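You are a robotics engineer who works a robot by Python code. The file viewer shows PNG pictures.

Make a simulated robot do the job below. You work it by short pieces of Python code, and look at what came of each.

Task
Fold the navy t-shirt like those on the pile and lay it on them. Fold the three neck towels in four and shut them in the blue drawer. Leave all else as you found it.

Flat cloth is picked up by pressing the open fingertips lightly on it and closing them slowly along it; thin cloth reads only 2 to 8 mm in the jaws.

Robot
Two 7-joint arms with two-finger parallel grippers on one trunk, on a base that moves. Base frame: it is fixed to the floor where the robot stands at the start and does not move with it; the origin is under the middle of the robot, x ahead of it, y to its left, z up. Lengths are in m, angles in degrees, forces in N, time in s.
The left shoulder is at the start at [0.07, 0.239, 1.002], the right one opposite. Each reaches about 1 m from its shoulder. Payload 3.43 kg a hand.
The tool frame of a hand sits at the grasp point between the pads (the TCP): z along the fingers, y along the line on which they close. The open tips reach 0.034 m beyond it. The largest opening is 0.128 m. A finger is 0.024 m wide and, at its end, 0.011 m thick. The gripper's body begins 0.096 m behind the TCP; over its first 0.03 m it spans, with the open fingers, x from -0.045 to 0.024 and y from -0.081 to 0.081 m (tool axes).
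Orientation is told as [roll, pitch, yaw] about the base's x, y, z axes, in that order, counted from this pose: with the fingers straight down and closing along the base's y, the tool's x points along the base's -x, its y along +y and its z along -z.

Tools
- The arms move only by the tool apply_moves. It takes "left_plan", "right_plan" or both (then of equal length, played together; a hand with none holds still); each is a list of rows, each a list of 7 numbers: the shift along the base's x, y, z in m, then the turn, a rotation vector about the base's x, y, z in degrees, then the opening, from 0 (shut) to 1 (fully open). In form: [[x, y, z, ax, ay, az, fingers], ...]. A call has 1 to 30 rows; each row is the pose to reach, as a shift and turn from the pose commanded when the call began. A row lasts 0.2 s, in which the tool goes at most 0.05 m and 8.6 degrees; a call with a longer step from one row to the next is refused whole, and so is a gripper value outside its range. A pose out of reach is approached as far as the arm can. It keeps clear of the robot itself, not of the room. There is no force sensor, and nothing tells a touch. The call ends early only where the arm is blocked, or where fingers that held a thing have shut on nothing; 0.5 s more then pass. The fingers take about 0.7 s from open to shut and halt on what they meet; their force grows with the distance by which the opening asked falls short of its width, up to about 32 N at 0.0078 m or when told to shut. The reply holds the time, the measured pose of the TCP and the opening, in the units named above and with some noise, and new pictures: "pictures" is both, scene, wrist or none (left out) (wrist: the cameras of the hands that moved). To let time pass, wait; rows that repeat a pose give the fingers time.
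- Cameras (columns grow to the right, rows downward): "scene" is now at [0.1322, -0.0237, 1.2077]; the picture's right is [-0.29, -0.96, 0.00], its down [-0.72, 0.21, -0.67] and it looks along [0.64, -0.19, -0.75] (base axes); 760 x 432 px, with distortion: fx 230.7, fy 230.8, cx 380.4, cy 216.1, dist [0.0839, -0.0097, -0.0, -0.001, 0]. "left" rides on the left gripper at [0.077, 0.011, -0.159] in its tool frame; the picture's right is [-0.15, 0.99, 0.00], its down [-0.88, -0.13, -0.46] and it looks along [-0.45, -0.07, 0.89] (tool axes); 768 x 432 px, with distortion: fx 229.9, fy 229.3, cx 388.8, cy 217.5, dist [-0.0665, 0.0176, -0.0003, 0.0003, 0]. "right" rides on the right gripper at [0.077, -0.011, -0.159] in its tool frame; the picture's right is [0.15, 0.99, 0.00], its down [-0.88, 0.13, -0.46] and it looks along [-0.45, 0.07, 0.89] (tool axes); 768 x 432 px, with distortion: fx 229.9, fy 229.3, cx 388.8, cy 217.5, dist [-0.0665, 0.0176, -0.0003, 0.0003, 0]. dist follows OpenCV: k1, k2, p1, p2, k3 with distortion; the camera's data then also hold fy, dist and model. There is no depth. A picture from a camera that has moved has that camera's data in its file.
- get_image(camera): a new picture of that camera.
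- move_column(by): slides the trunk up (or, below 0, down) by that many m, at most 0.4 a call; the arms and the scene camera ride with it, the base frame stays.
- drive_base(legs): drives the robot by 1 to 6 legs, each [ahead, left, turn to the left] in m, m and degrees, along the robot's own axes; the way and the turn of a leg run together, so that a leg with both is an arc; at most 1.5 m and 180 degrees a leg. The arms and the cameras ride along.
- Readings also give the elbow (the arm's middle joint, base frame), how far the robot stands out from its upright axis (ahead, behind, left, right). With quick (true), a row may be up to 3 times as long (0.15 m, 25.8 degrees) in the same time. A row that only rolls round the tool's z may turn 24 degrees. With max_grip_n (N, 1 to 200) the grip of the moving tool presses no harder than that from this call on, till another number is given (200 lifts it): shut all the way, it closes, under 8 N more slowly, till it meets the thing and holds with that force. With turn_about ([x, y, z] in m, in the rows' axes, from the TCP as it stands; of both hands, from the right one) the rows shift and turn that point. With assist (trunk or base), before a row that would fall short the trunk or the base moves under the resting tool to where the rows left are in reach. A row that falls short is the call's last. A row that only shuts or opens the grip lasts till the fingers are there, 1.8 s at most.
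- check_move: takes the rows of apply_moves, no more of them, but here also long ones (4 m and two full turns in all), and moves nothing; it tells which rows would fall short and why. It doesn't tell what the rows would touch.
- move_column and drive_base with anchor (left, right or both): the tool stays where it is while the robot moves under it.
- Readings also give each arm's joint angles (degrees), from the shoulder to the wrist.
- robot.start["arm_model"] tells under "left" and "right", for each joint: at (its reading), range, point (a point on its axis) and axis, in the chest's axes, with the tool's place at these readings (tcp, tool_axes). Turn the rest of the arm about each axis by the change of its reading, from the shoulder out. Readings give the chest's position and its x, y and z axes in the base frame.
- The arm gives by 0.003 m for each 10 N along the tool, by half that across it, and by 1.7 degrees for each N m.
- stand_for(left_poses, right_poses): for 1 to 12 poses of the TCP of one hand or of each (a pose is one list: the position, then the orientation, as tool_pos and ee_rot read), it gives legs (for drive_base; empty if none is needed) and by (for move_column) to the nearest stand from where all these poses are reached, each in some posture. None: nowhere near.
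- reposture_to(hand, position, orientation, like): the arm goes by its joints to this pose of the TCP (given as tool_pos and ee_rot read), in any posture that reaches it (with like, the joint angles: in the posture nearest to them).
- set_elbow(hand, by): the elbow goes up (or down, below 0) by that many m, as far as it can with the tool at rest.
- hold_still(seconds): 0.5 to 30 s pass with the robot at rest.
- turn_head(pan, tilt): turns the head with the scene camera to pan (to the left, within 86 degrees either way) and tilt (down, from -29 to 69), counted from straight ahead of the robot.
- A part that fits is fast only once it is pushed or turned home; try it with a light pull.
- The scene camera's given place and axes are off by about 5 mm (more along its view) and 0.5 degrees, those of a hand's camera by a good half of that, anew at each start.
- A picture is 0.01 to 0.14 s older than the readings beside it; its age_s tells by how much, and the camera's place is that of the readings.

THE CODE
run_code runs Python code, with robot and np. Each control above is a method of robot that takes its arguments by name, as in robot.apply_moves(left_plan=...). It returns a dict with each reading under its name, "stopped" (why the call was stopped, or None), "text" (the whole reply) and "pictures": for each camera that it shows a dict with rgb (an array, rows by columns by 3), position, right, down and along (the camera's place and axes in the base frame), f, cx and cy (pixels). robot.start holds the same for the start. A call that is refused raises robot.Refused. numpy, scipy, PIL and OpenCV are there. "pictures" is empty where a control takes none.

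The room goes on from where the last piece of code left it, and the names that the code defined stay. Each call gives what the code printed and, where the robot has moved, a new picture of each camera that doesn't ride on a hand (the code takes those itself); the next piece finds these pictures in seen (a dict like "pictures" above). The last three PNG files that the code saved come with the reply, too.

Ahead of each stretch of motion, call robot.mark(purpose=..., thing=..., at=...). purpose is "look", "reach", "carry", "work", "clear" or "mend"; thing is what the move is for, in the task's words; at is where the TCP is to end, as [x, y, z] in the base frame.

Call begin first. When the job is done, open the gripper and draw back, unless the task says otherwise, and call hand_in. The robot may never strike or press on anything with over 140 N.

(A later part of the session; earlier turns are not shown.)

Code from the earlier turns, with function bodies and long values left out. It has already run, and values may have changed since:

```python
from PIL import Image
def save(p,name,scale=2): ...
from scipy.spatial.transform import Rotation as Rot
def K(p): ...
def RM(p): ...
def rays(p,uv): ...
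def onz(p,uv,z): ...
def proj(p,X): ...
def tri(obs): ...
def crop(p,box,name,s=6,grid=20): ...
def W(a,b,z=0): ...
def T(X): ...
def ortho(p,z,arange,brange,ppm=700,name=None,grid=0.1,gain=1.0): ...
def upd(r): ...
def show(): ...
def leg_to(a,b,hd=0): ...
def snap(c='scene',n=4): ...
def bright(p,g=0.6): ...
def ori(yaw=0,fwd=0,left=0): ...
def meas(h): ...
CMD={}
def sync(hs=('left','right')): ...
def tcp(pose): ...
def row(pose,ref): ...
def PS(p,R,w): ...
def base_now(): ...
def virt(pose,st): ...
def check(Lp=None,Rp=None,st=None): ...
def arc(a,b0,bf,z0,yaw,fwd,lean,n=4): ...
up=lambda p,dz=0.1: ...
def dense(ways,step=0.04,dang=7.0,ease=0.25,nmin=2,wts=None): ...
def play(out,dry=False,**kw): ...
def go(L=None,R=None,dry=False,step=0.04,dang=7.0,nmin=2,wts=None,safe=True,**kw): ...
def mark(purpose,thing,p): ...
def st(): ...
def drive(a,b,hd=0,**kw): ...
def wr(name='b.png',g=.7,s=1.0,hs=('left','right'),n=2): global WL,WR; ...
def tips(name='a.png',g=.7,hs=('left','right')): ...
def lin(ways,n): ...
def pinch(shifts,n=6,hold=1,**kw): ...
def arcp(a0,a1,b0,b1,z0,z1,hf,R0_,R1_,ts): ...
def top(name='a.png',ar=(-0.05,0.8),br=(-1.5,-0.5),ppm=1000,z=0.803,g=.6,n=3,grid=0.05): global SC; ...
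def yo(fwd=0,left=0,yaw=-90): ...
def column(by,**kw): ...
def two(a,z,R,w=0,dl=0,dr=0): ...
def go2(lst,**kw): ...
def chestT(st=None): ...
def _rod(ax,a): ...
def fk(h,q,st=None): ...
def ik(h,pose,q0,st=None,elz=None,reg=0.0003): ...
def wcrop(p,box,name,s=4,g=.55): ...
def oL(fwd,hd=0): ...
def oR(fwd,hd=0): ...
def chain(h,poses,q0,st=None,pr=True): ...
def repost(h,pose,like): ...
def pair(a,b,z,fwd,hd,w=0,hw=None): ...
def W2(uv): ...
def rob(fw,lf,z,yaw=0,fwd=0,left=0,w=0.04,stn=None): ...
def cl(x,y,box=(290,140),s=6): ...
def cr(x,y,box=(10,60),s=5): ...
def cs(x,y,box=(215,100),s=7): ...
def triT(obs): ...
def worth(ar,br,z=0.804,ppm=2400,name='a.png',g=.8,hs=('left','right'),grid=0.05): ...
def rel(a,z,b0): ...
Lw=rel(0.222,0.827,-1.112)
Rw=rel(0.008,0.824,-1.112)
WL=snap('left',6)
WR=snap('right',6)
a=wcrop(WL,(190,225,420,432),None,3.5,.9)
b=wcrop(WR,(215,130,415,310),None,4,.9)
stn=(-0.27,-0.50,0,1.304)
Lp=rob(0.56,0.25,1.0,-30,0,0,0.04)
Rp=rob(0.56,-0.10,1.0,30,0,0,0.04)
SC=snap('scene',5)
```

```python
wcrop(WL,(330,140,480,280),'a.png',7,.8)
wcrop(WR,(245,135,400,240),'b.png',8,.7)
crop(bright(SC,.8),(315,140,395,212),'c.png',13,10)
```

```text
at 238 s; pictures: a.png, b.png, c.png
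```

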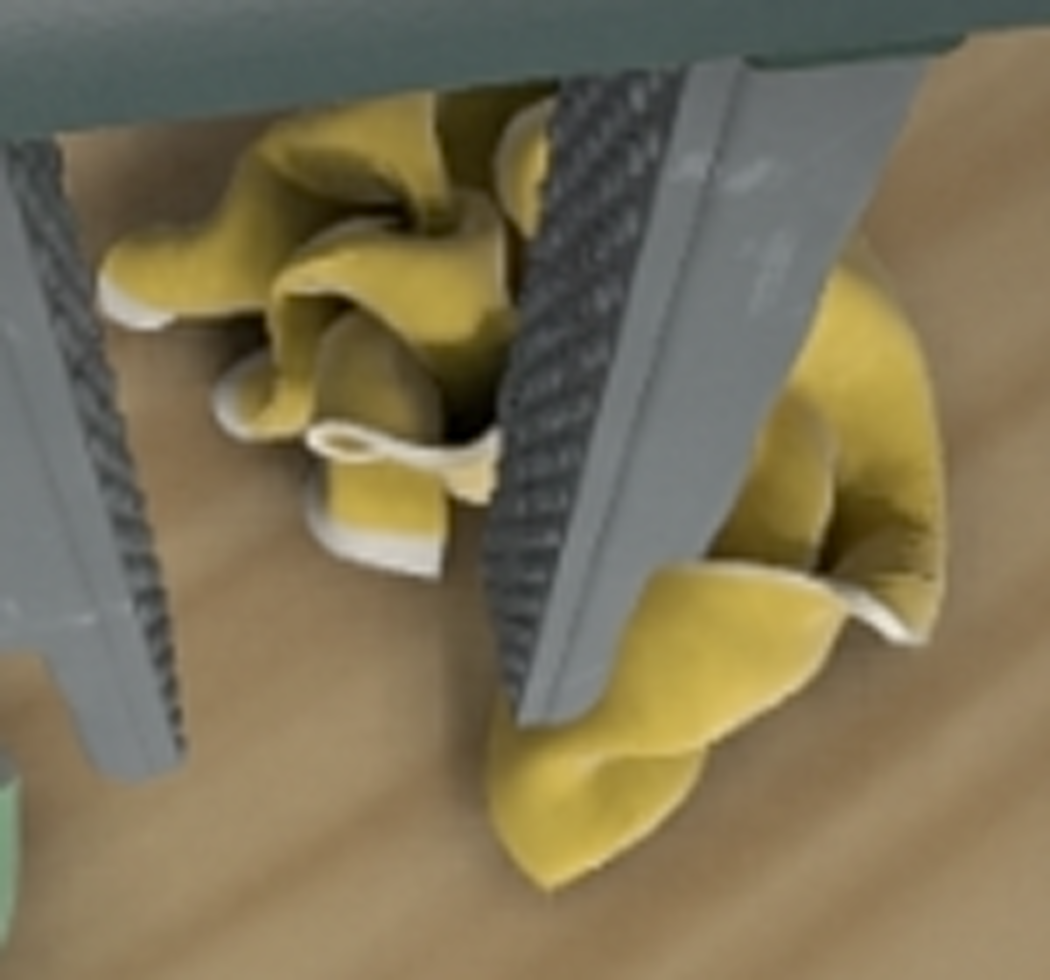

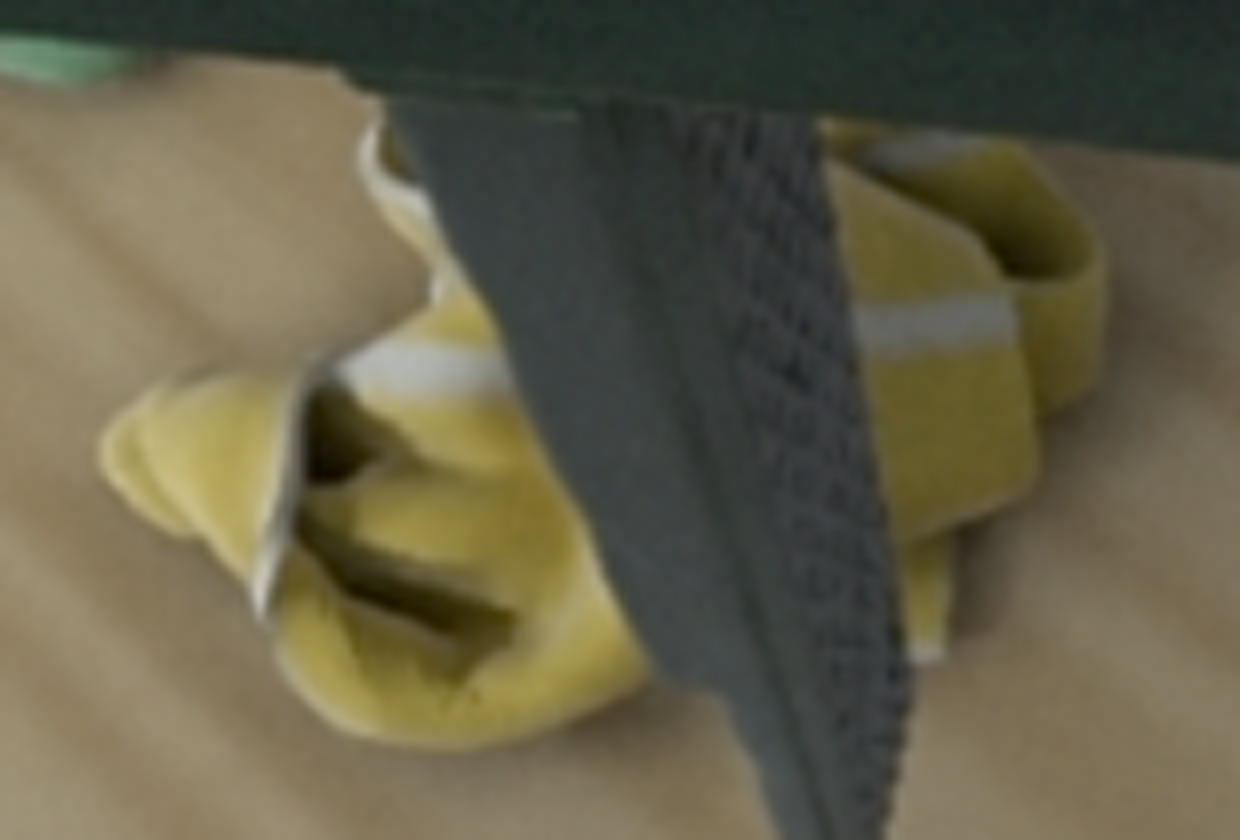

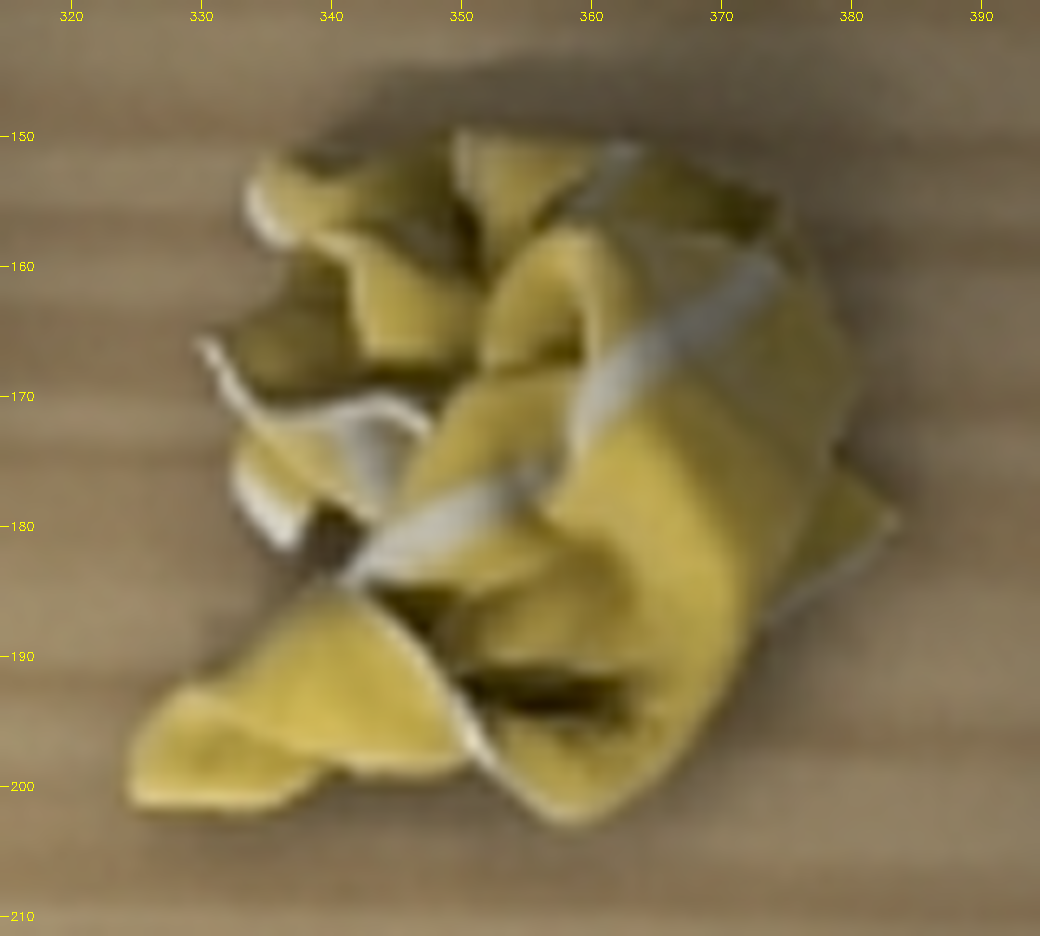

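```python
Lp=PS([0.27,-0.28,0.93],ori(-60),0.06); Rp=PS([0.355,-0.50,0.885],ori(135),0.028)
go([Lp],[PS([0.32,-0.55,0.96],ori(85),0.034),Rp][1:],dry=True)
mark('reach','yellow neck towel',Rp)
go([Lp],[Rp],dang=8); st(); wr(n=5); SC=snap('scene',4)
worth((0.22,0.52),(-0.56,-0.26),z=0.804,ppm=2600,name='a.png',g=.7)
```

```text
15 rows: every row is in reach
left tip [ 0.27   -0.2805  0.9298] cmd-meas mm [0.  0.5 0.2] dir [ 0. -0. -1.] w 0.0583 j [86.7, 43.3, -101.9, 113.7, 81.7, -78.0, 11.2]
right tip [ 0.3547 -0.5003  0.8844] cmd-meas mm [0.3 0.3 0.6] dir [-0. -0. -1.] w 0.0274 j [82.3, 13.9, -101.1, 84.4, 83.3, -76.6, -62.4]
base [-0.269 -0.495  0.5    1.302] t 241.1 stopped None
at 241 s; pictures: scene, b.png, a.png
```

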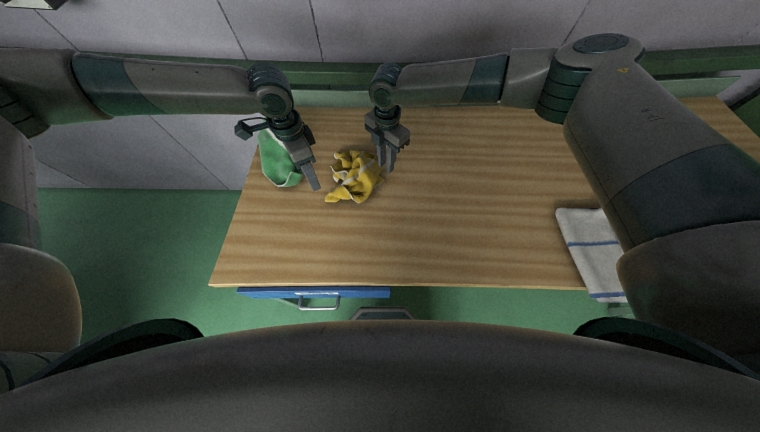

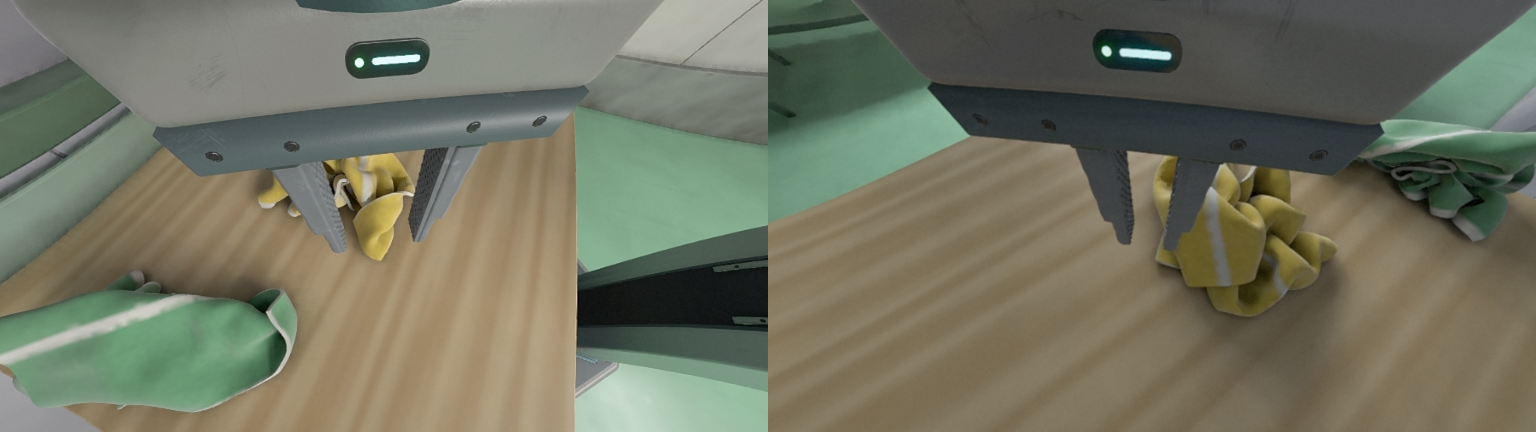

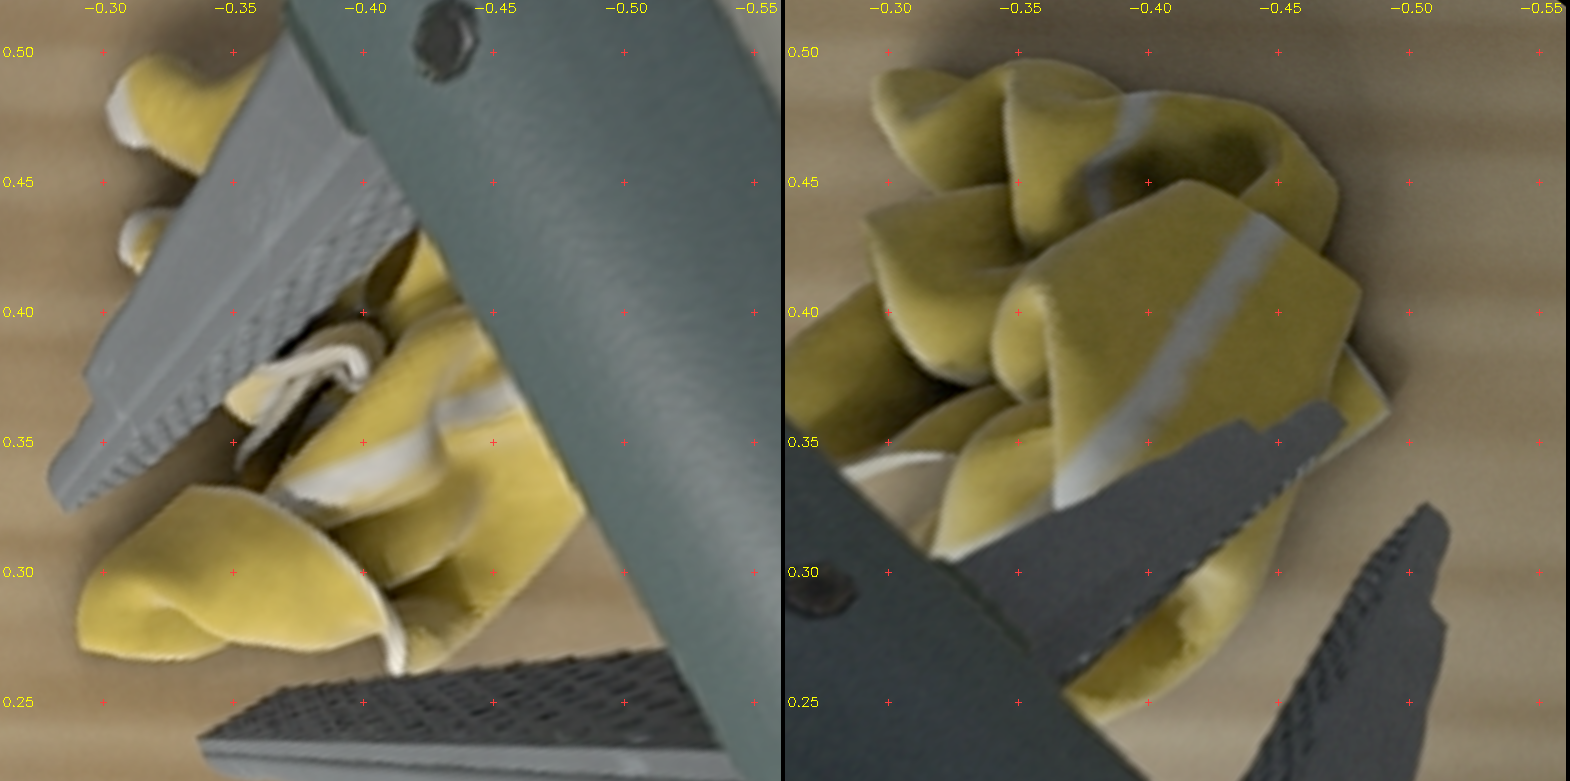

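```python
wcrop(WL,(320,145,430,270),'a.png',8,.8)
crop(bright(SC,.8),(315,140,395,212),'c.png',13,10)
def viaortho(p,a,b,z=0.804): return tuple(proj(p,W(a,b,z))[0])
print('Y2',triT([(WL,viaortho(WL,0.333,-0.333)),(SC,cs(345,583,(315,140),13))]))
for z in (0.81,0.83,0.85,0.87):
    X=onz(WL,[viaortho(WL,0.333,-0.333)],z); print(z,T(X),proj(SC,X))
print('tip',triT([(WL,viaortho(WL,0.271,-0.291)),(SC,cs(130,803,(315,140),13))]))
print('junction',triT([(WL,viaortho(WL,0.28,-0.408)),(SC,cs(475,755,(315,140),13))]))
```

```text
Y2 (array([ 0.3426, -0.3426,  0.7922]), [2.2, 3.9, -1.0, 1.7])
0.81 [[ 0.3313 -0.3306  0.81  ]] [[335.6227 185.728 ]]
0.83 [[ 0.3255 -0.3227  0.83  ]] [[332.1805 183.708 ]]
0.85 [[ 0.3198 -0.3149  0.85  ]] [[328.5519 181.5785]]
0.87 [[ 0.314 -0.307  0.87 ]] [[324.7206 179.33  ]]
tip (array([ 0.2729, -0.2942,  0.7966]), [0.5, 1.1, -0.3, 0.3])
junction (array([ 0.275 , -0.3922,  0.8256]), [-1.0, -1.6, 0.4, -0.7])
at 241 s; pictures: a.png, c.png
```

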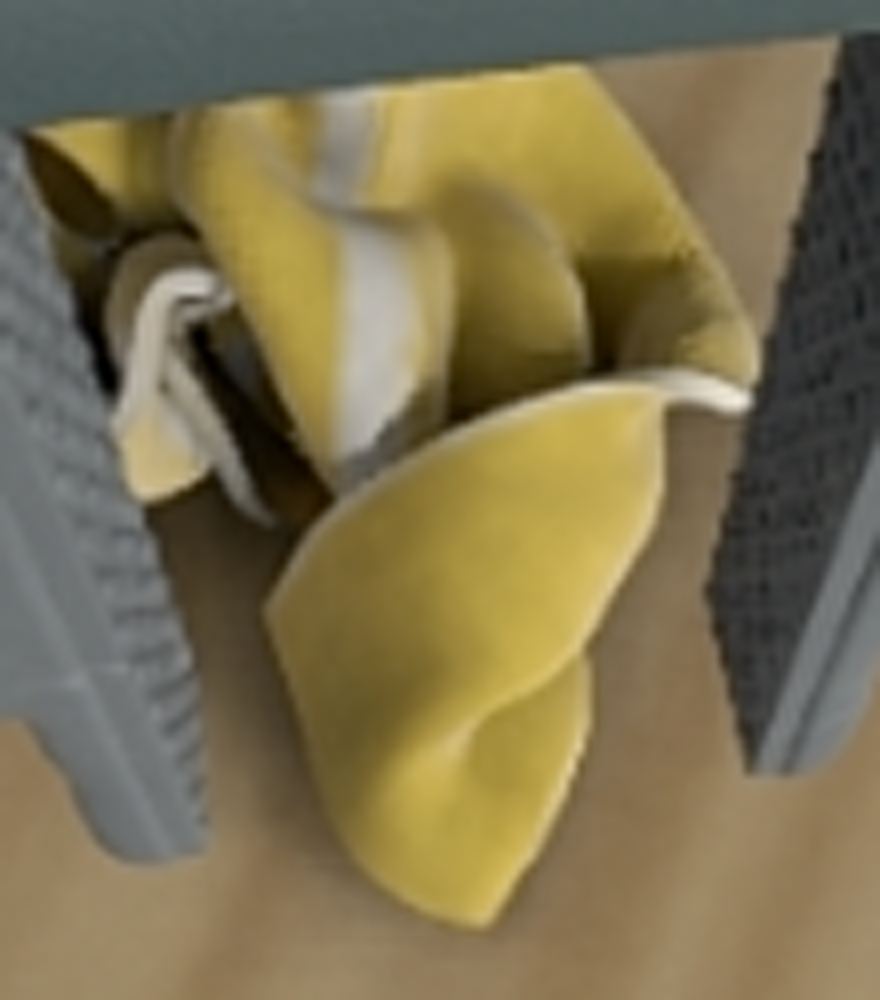

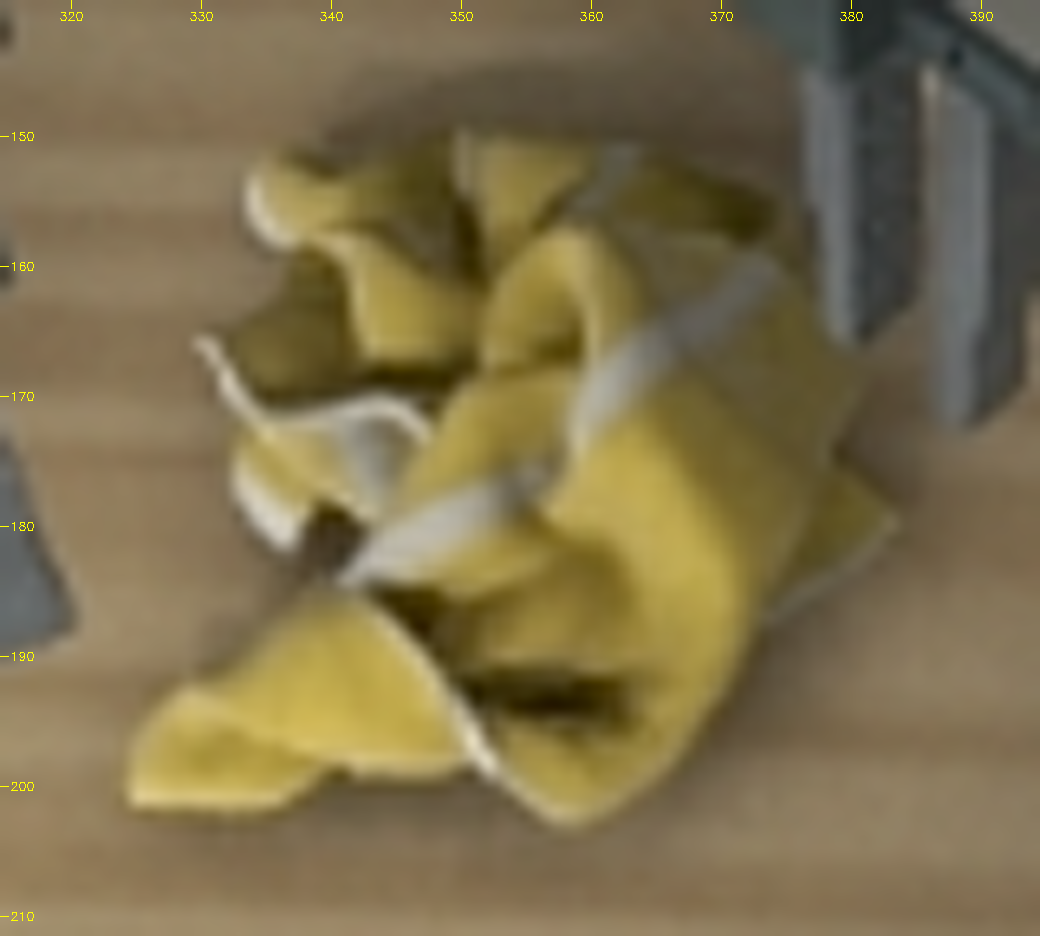

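```python
Y1=np.array([0.361,-0.493]); en=np.array([-0.59,0.81]); ef=np.array([0.81,0.59])
c=Y1+0.026*en+0.009*ef
Rp=PS([c[0],c[1],0.8022],ori(36),0.036)
Rw=[PS([c[0]-0.012,c[1]-0.009,0.87],ori(50),0.036),PS([c[0]-0.010,c[1]-0.007,0.83],ori(36),0.036)]
Lw=[PS([0.22,-0.24,0.96],ori(-70),0.06),PS([0.18,-0.22,0.98],ori(-75),0.06)]
mark('reach','yellow neck towel',Rp)
go(Lw,Rw,dang=8); st(); wr(n=3); tips()
worth((0.28,0.44),(-0.56,-0.40),z=0.804,ppm=4500,name='c.png',g=.7,hs=('right',),grid=0.02)
```

```text
left tip [ 0.1804 -0.2206  0.9801] cmd-meas mm [-0.4  0.6 -0.1] dir [ 0.01 -0.   -1.  ] w 0.0583 j [92.3, 57.1, -102.4, 131.7, 83.4, -81.1, -0.4]
right tip [ 0.343  -0.4742  0.8295] cmd-meas mm [-0.1  0.6  0.5] dir [ 0.  0. -1.] w 0.0364 j [74.6, 10.9, -98.0, 80.7, 76.2, -76.6, 36.9]
base [-0.269 -0.495  0.5    1.303] t 244.6 stopped None
at 245 s; pictures: scene, b.png, a.png, c.png
```

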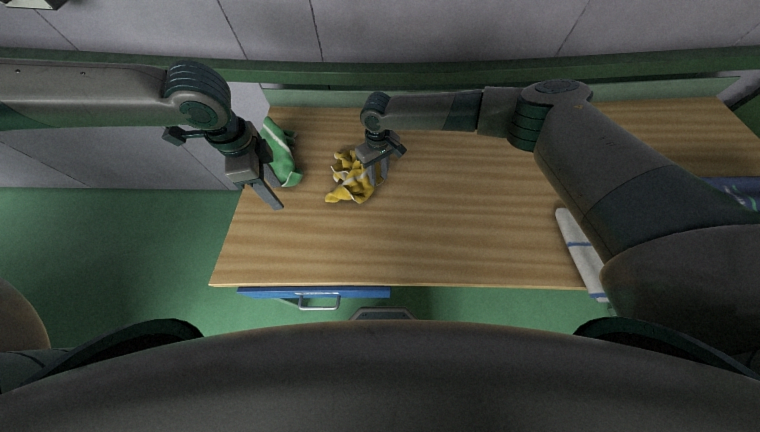

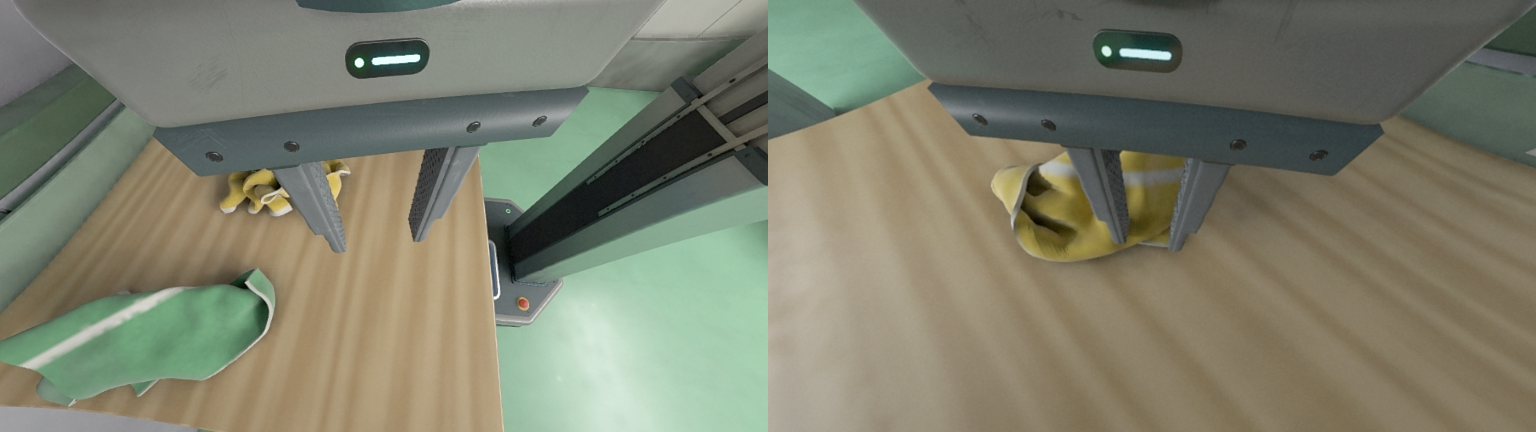

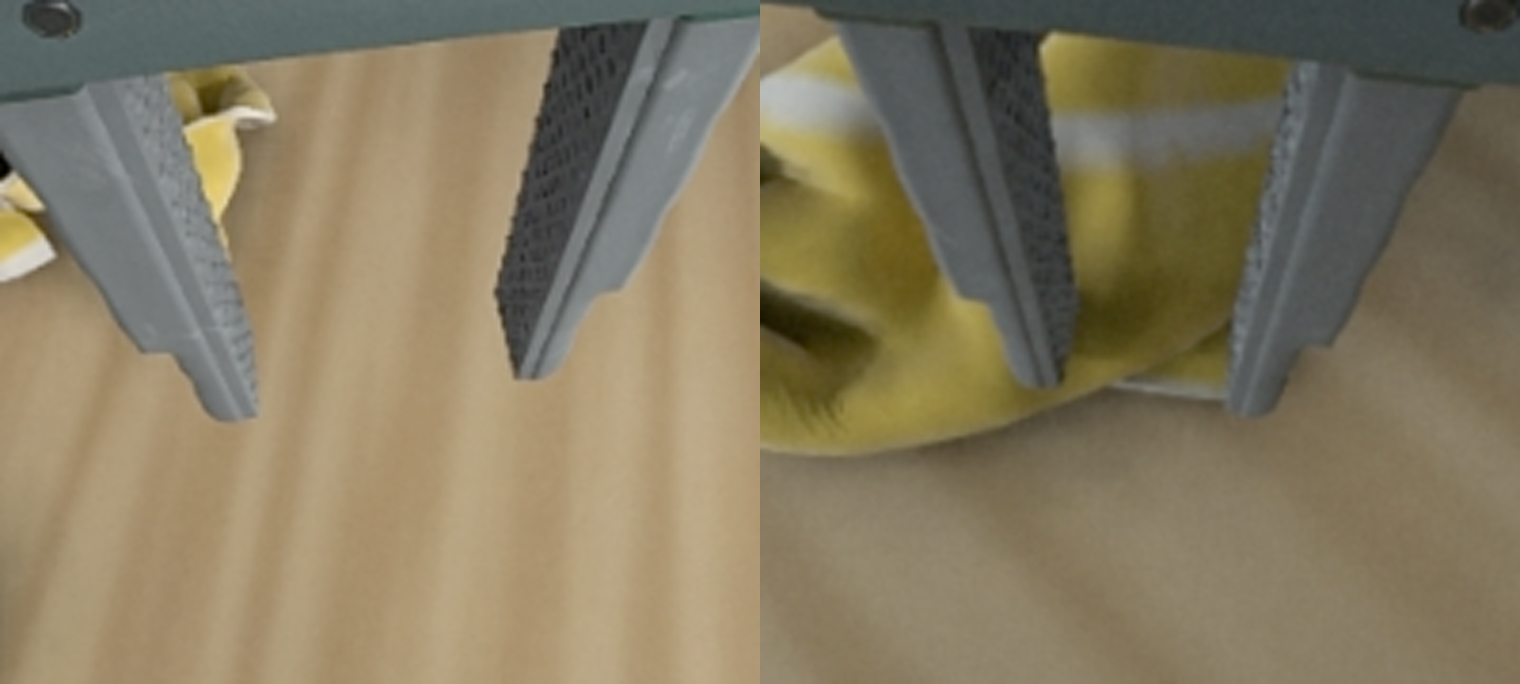

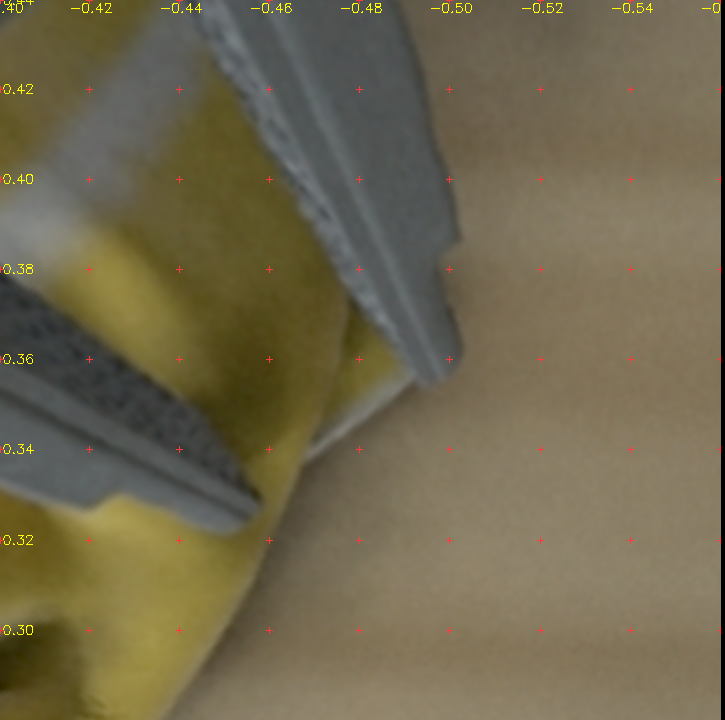

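```python
Ry=Rot.from_euler('z',14,degrees=True)*ori(-90,-8)
Lp=PS([0.3195,-0.3365,0.8028],Ry,0.034)
Lw=[PS([0.30,-0.32,0.90],Ry,0.036),up(Lp,0.045)]
Rw=[PS([0.33,-0.53,0.89],ori(40),0.05),PS([0.25,-0.66,0.96],ori(50,0,10),0.06)]
mark('reach','yellow neck towel',Lp)
go(Lw,Rw); st(); wr(n=3); 
worth((0.25,0.41),(-0.43,-0.26),z=0.804,ppm=4500,name='c.png',g=.7,hs=('left',),grid=0.02)
```

```text
left tip [ 0.3196 -0.3374  0.8481] cmd-meas mm [-0.1  0.9 -0.3] dir [-0.14 -0.03 -0.99] w 0.0333 j [79.6, 30.4, -102.8, 90.3, 88.4, -74.2, -16.6]
right tip [ 0.2502 -0.6602  0.9597] cmd-meas mm [-0.2  0.2  0.3] dir [ 0.    0.17 -0.98] w 0.0597 j [82.7, 46.6, -93.0, 119.2, 84.0, -75.5, 23.2]
base [-0.269 -0.495  0.5    1.303] t 248.1 stopped None
at 248 s; pictures: scene, b.png, c.png
```

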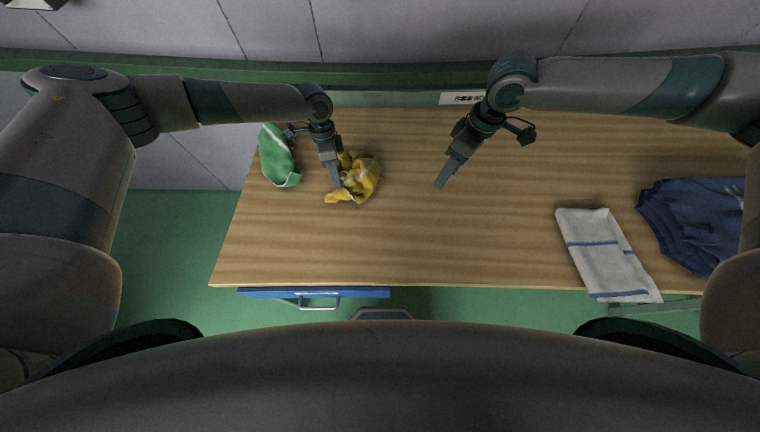

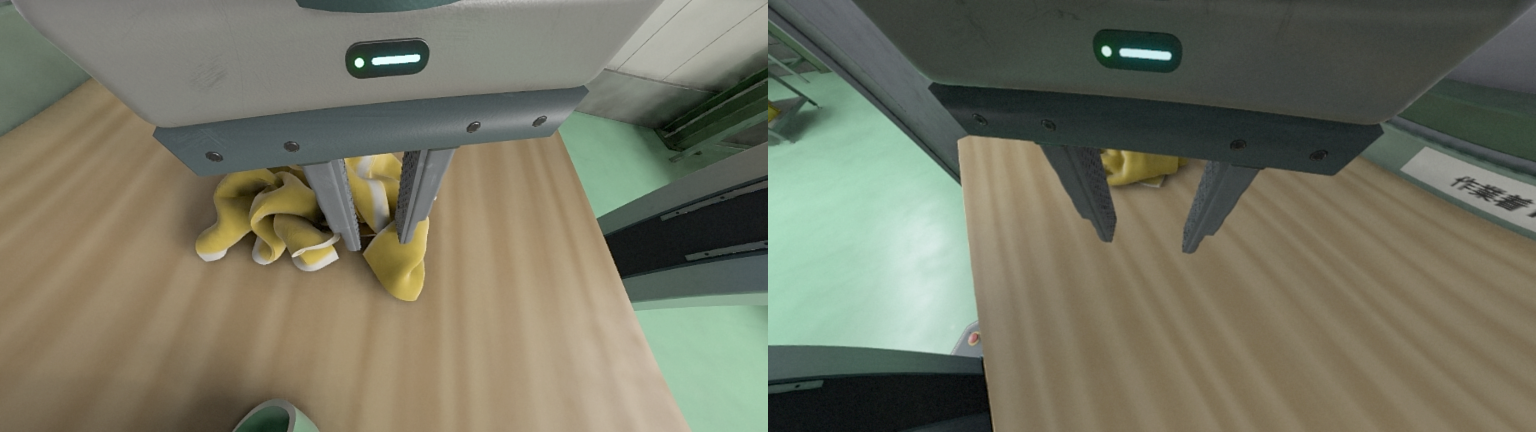

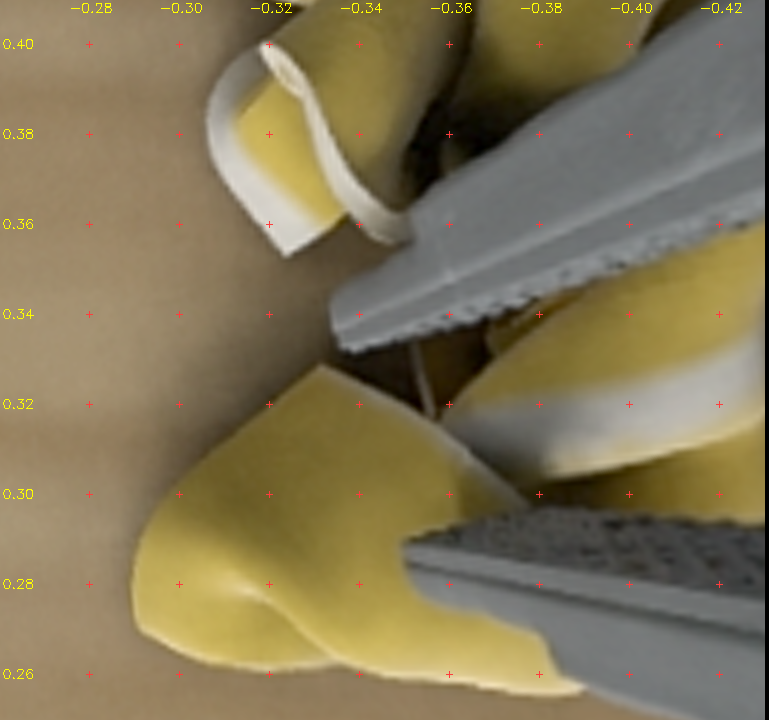

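```python
Ry=Rot.from_euler('z',6,degrees=True)*ori(-90,-8)
Lp=PS([0.3175,-0.331,0.8032],Ry,0.034)
mark('work','yellow neck towel',Lp)
go([up(Lp,0.03),Lp],step=0.014); st(); wr(n=2,hs=('left',)); tips('c.png',hs=('left',))
pinch({'left':[-0.008,-0.001,0]},n=6); st(); wr(n=2); tips()
```

```text
left tip [ 0.3174 -0.3328  0.8099] cmd-meas mm [ 0.1  1.8 -6.7] dir [-0.14 -0.02 -0.99] w 0.0337 j [77.2, 29.1, -105.0, 87.0, 87.0, -71.4, -25.8]
right tip [ 0.2492 -0.6606  0.9602] cmd-meas mm [ 0.8  0.6 -0.2] dir [ 0.01  0.18 -0.98] w 0.0597 j [82.7, 46.6, -93.0, 119.1, 84.1, -75.5, 23.2]
base [-0.269 -0.495  0.5    1.302] t 249.4 stopped None
left tip [ 0.3113 -0.334   0.8106] cmd-meas mm [-1.8  2.  -7.4] dir [-0.14 -0.02 -0.99] w 0.0058 j [77.2, 29.6, -105.0, 88.6, 86.5, -71.5, -24.6]
right tip [ 0.2496 -0.6603  0.9599] cmd-meas mm [0.4 0.3 0.1] dir [ 0.    0.17 -0.98] w 0.0597 j [82.7, 46.5, -93.0, 119.1, 84.1, -75.5, 23.1]
base [-0.269 -0.495  0.5    1.302] t 251.3 stopped None
at 251 s; pictures: scene, c.png, b.png, a.png
```

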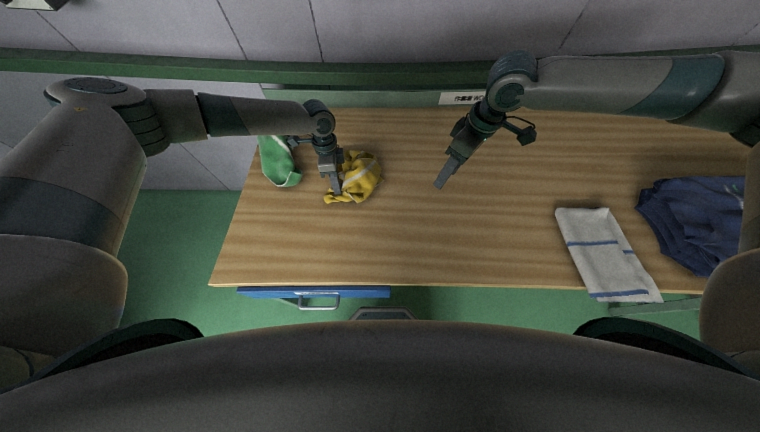

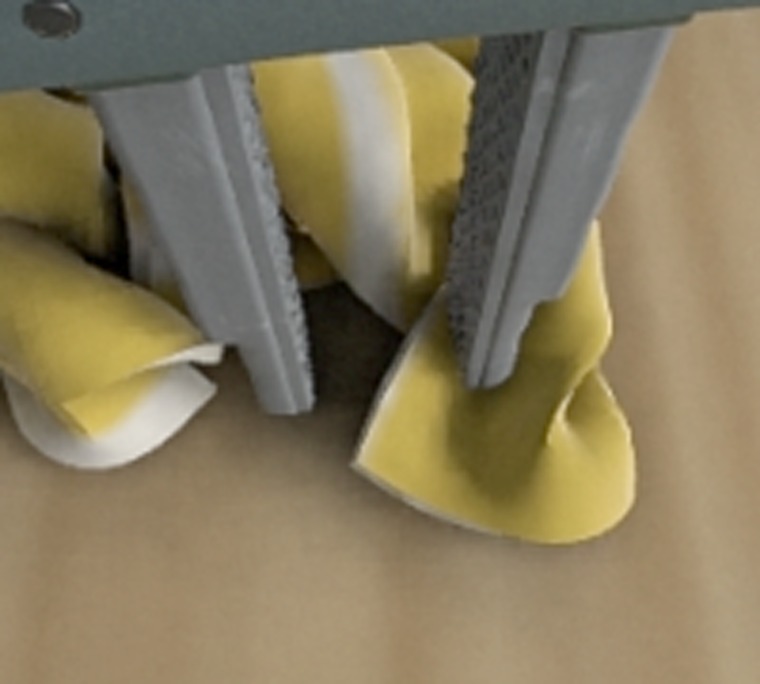

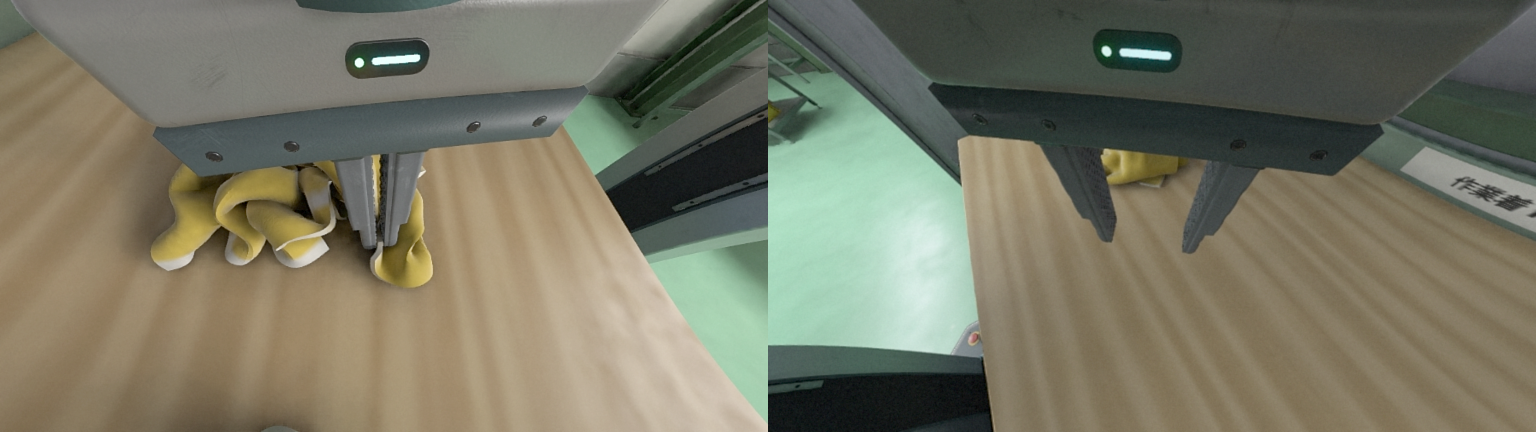

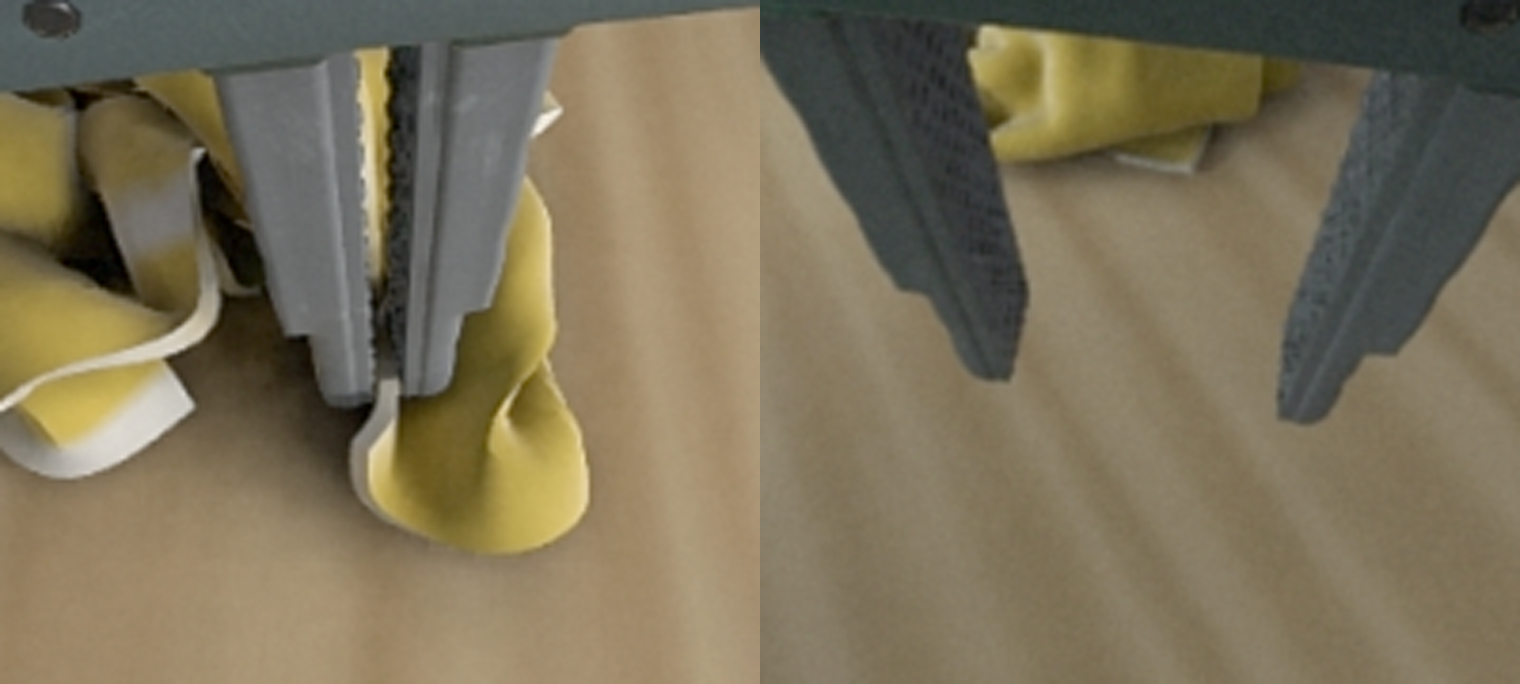

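```python
Lw=[PS([0.31,-0.35,0.92],ori(-85,0),0),PS([0.31,-0.40,1.18],ori(-90,25),0),PS([0.30,-0.42,1.43],ori(-90,62),0)]
Rw=[PS([0.25,-0.67,0.98],ori(52,0,15),0.06),PS([0.24,-0.68,1.05],ori(60,0,35),0.06),PS([0.24,-0.66,1.12],ori(70,0,55),0.06)]
go(Lw,Rw,dry=True)
mark('work','yellow neck towel',Lw[-1])
go(Lw,Rw); st(); wr(n=2)
```

```text
16 rows: every row is in reach
left tip [ 0.3    -0.4205  1.4306] cmd-meas mm [-0.   0.5 -0.6] dir [ 0.88 -0.   -0.47] w 0.0027 j [130.5, 27.6, -85.2, 128.6, 71.4, -96.9, 8.7]
right tip [ 0.2402 -0.6611  1.1198] cmd-meas mm [-0.2  1.1  0.2] dir [-0.    0.82 -0.57] w 0.0597 j [73.8, 67.4, -73.9, 117.3, 125.9, -54.3, -33.1]
base [-0.269 -0.495  0.5    1.302] t 256.0 stopped None
at 258 s; pictures: scene, b.png
```

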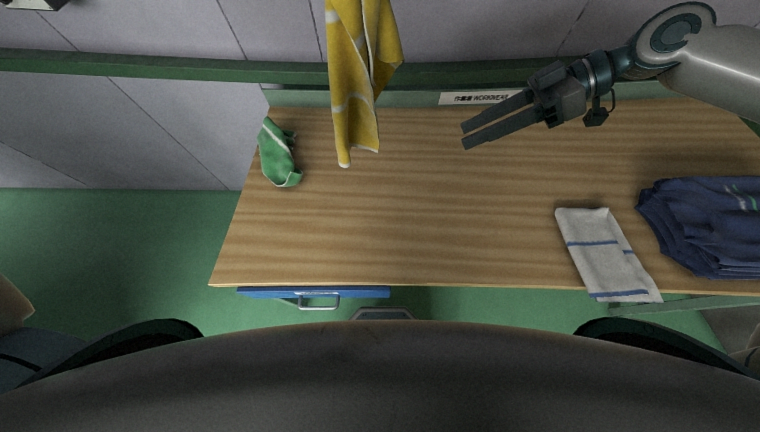

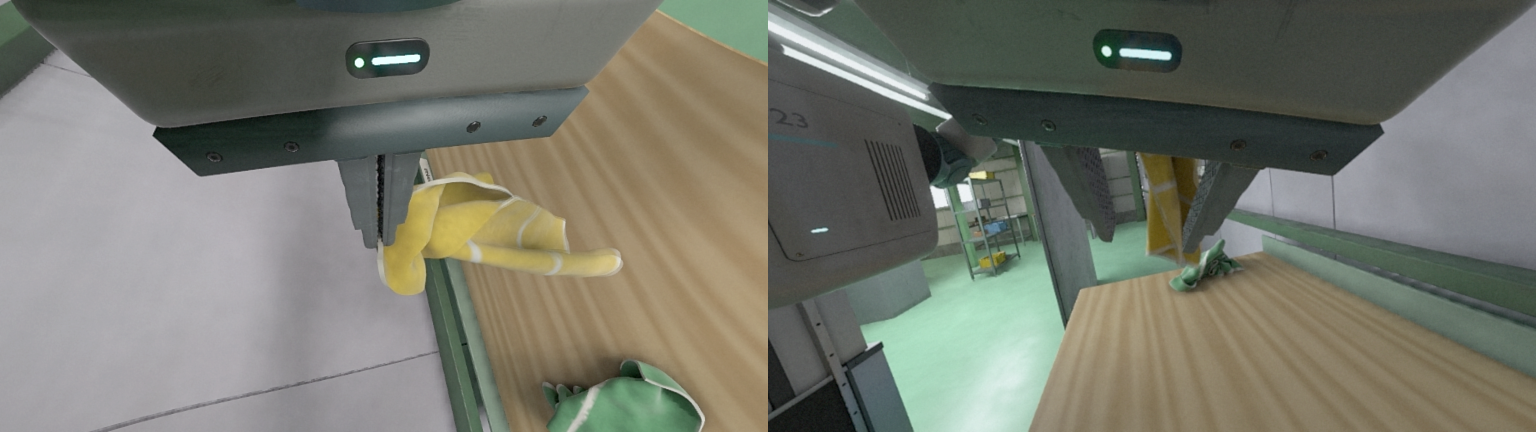

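```python
mark('look','yellow neck towel',CMD['left'])
upd(robot.turn_head(pan=0,tilt=42)); 
SC=snap('scene',4); WL=snap('left',4); WR=snap('right',4)
crop(bright(SC,.75),(290,20,450,270),'a.png',4,10)
wcrop(WL,(350,140,640,320),'b.png',5,.9)
```

```text
at 260 s; pictures: scene, a.png, b.png
```

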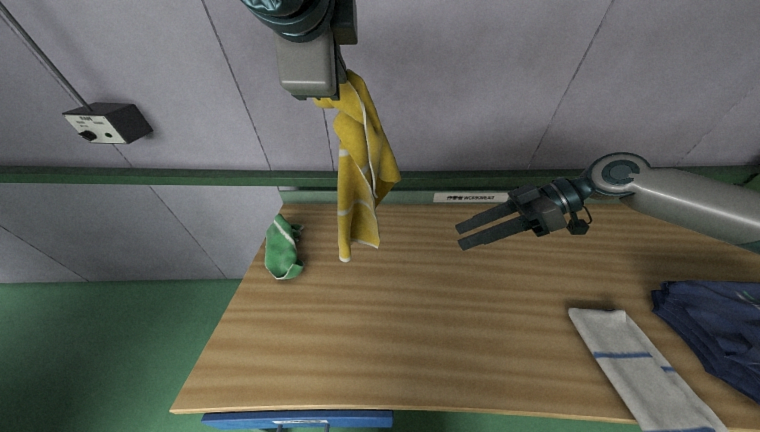

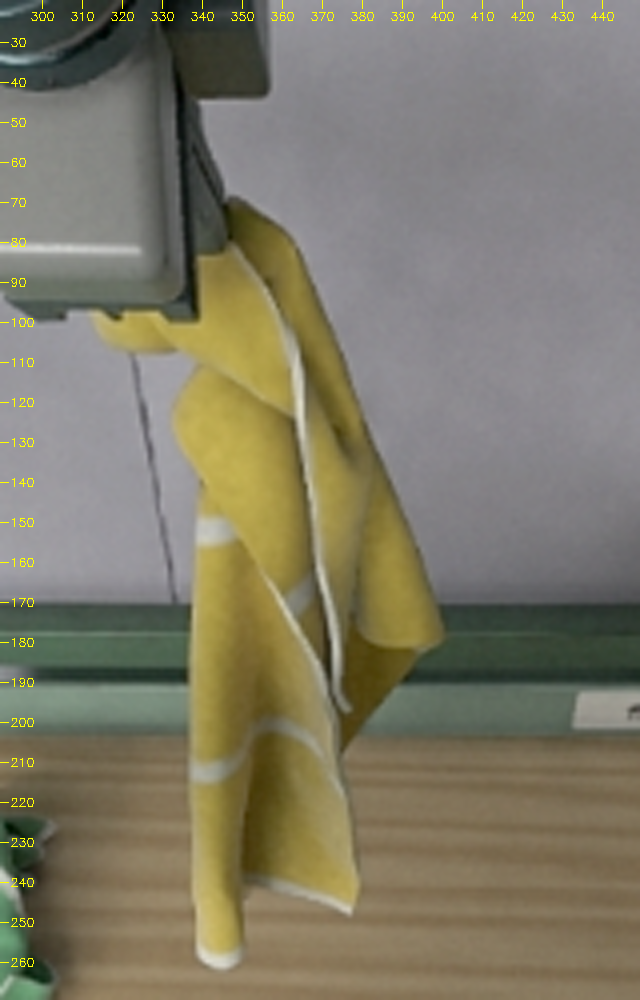

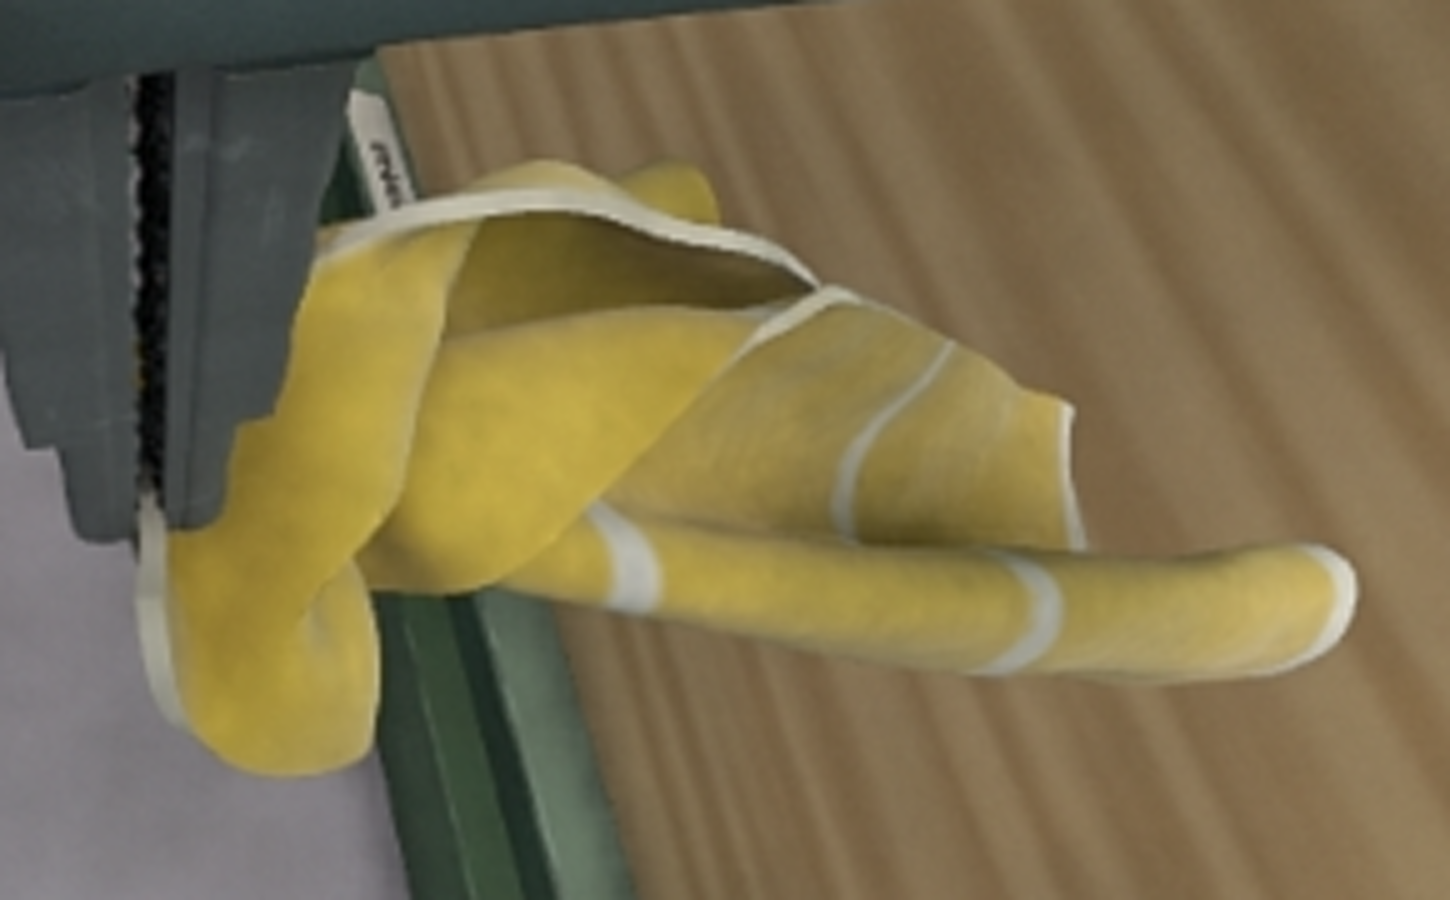

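```python
def epi(p,uv,zs): return onz(p,[uv]*len(zs),np.array(zs))
zs=[1.22,1.19,1.16,1.13,1.10]
X=np.array([onz(SC,[(377,197)],z)[0] for z in zs]); print(T(X))
uv=proj(WL,X); print(((np.array([767,431])-uv)-[350,140])*5)
Xe=np.array([onz(SC,[(368,150)],z)[0] for z in [1.32,1.29,1.26,1.23]]); print(T(Xe)); print(((np.array([767,431])-proj(WL,Xe))-[350,140])*5)
print('low corner',triT([(SC,(377.5,247.5)),(WL,cl(1073,405,(350,140),5))]))
print('right bulge',triT([(SC,(400,179)),(WL,cl(700,170,(350,140),5))]))
```

```text
[[ 0.2573 -0.4838  1.22  ]
 [ 0.2964 -0.4827  1.19  ]
 [ 0.3355 -0.4815  1.16  ]
 [ 0.3746 -0.4804  1.13  ]
 [ 0.4136 -0.4793  1.1   ]]
[[854.5919 234.2337]
 [795.3766 321.6679]
 [748.4886 390.3424]
 [710.4803 445.6252]
 [679.0745 491.036 ]]
[[ 0.268  -0.4682  1.32  ]
 [ 0.3285 -0.4641  1.29  ]
 [ 0.3891 -0.4601  1.26  ]
 [ 0.4496 -0.456   1.23  ]]
[[599.9463 245.7154]
 [512.7094 392.4508]
 [451.5272 494.2896]
 [406.4088 568.8223]]
low corner (array([ 0.3023, -0.4782,  0.9988]), [-1.3, 0.8, 2.2, 1.3])
right bulge (array([ 0.2843, -0.5264,  1.2405]), [-2.9, 2.7, 5.0, 2.7])
at 260 s; pictures: none, as the robot has not moved
```

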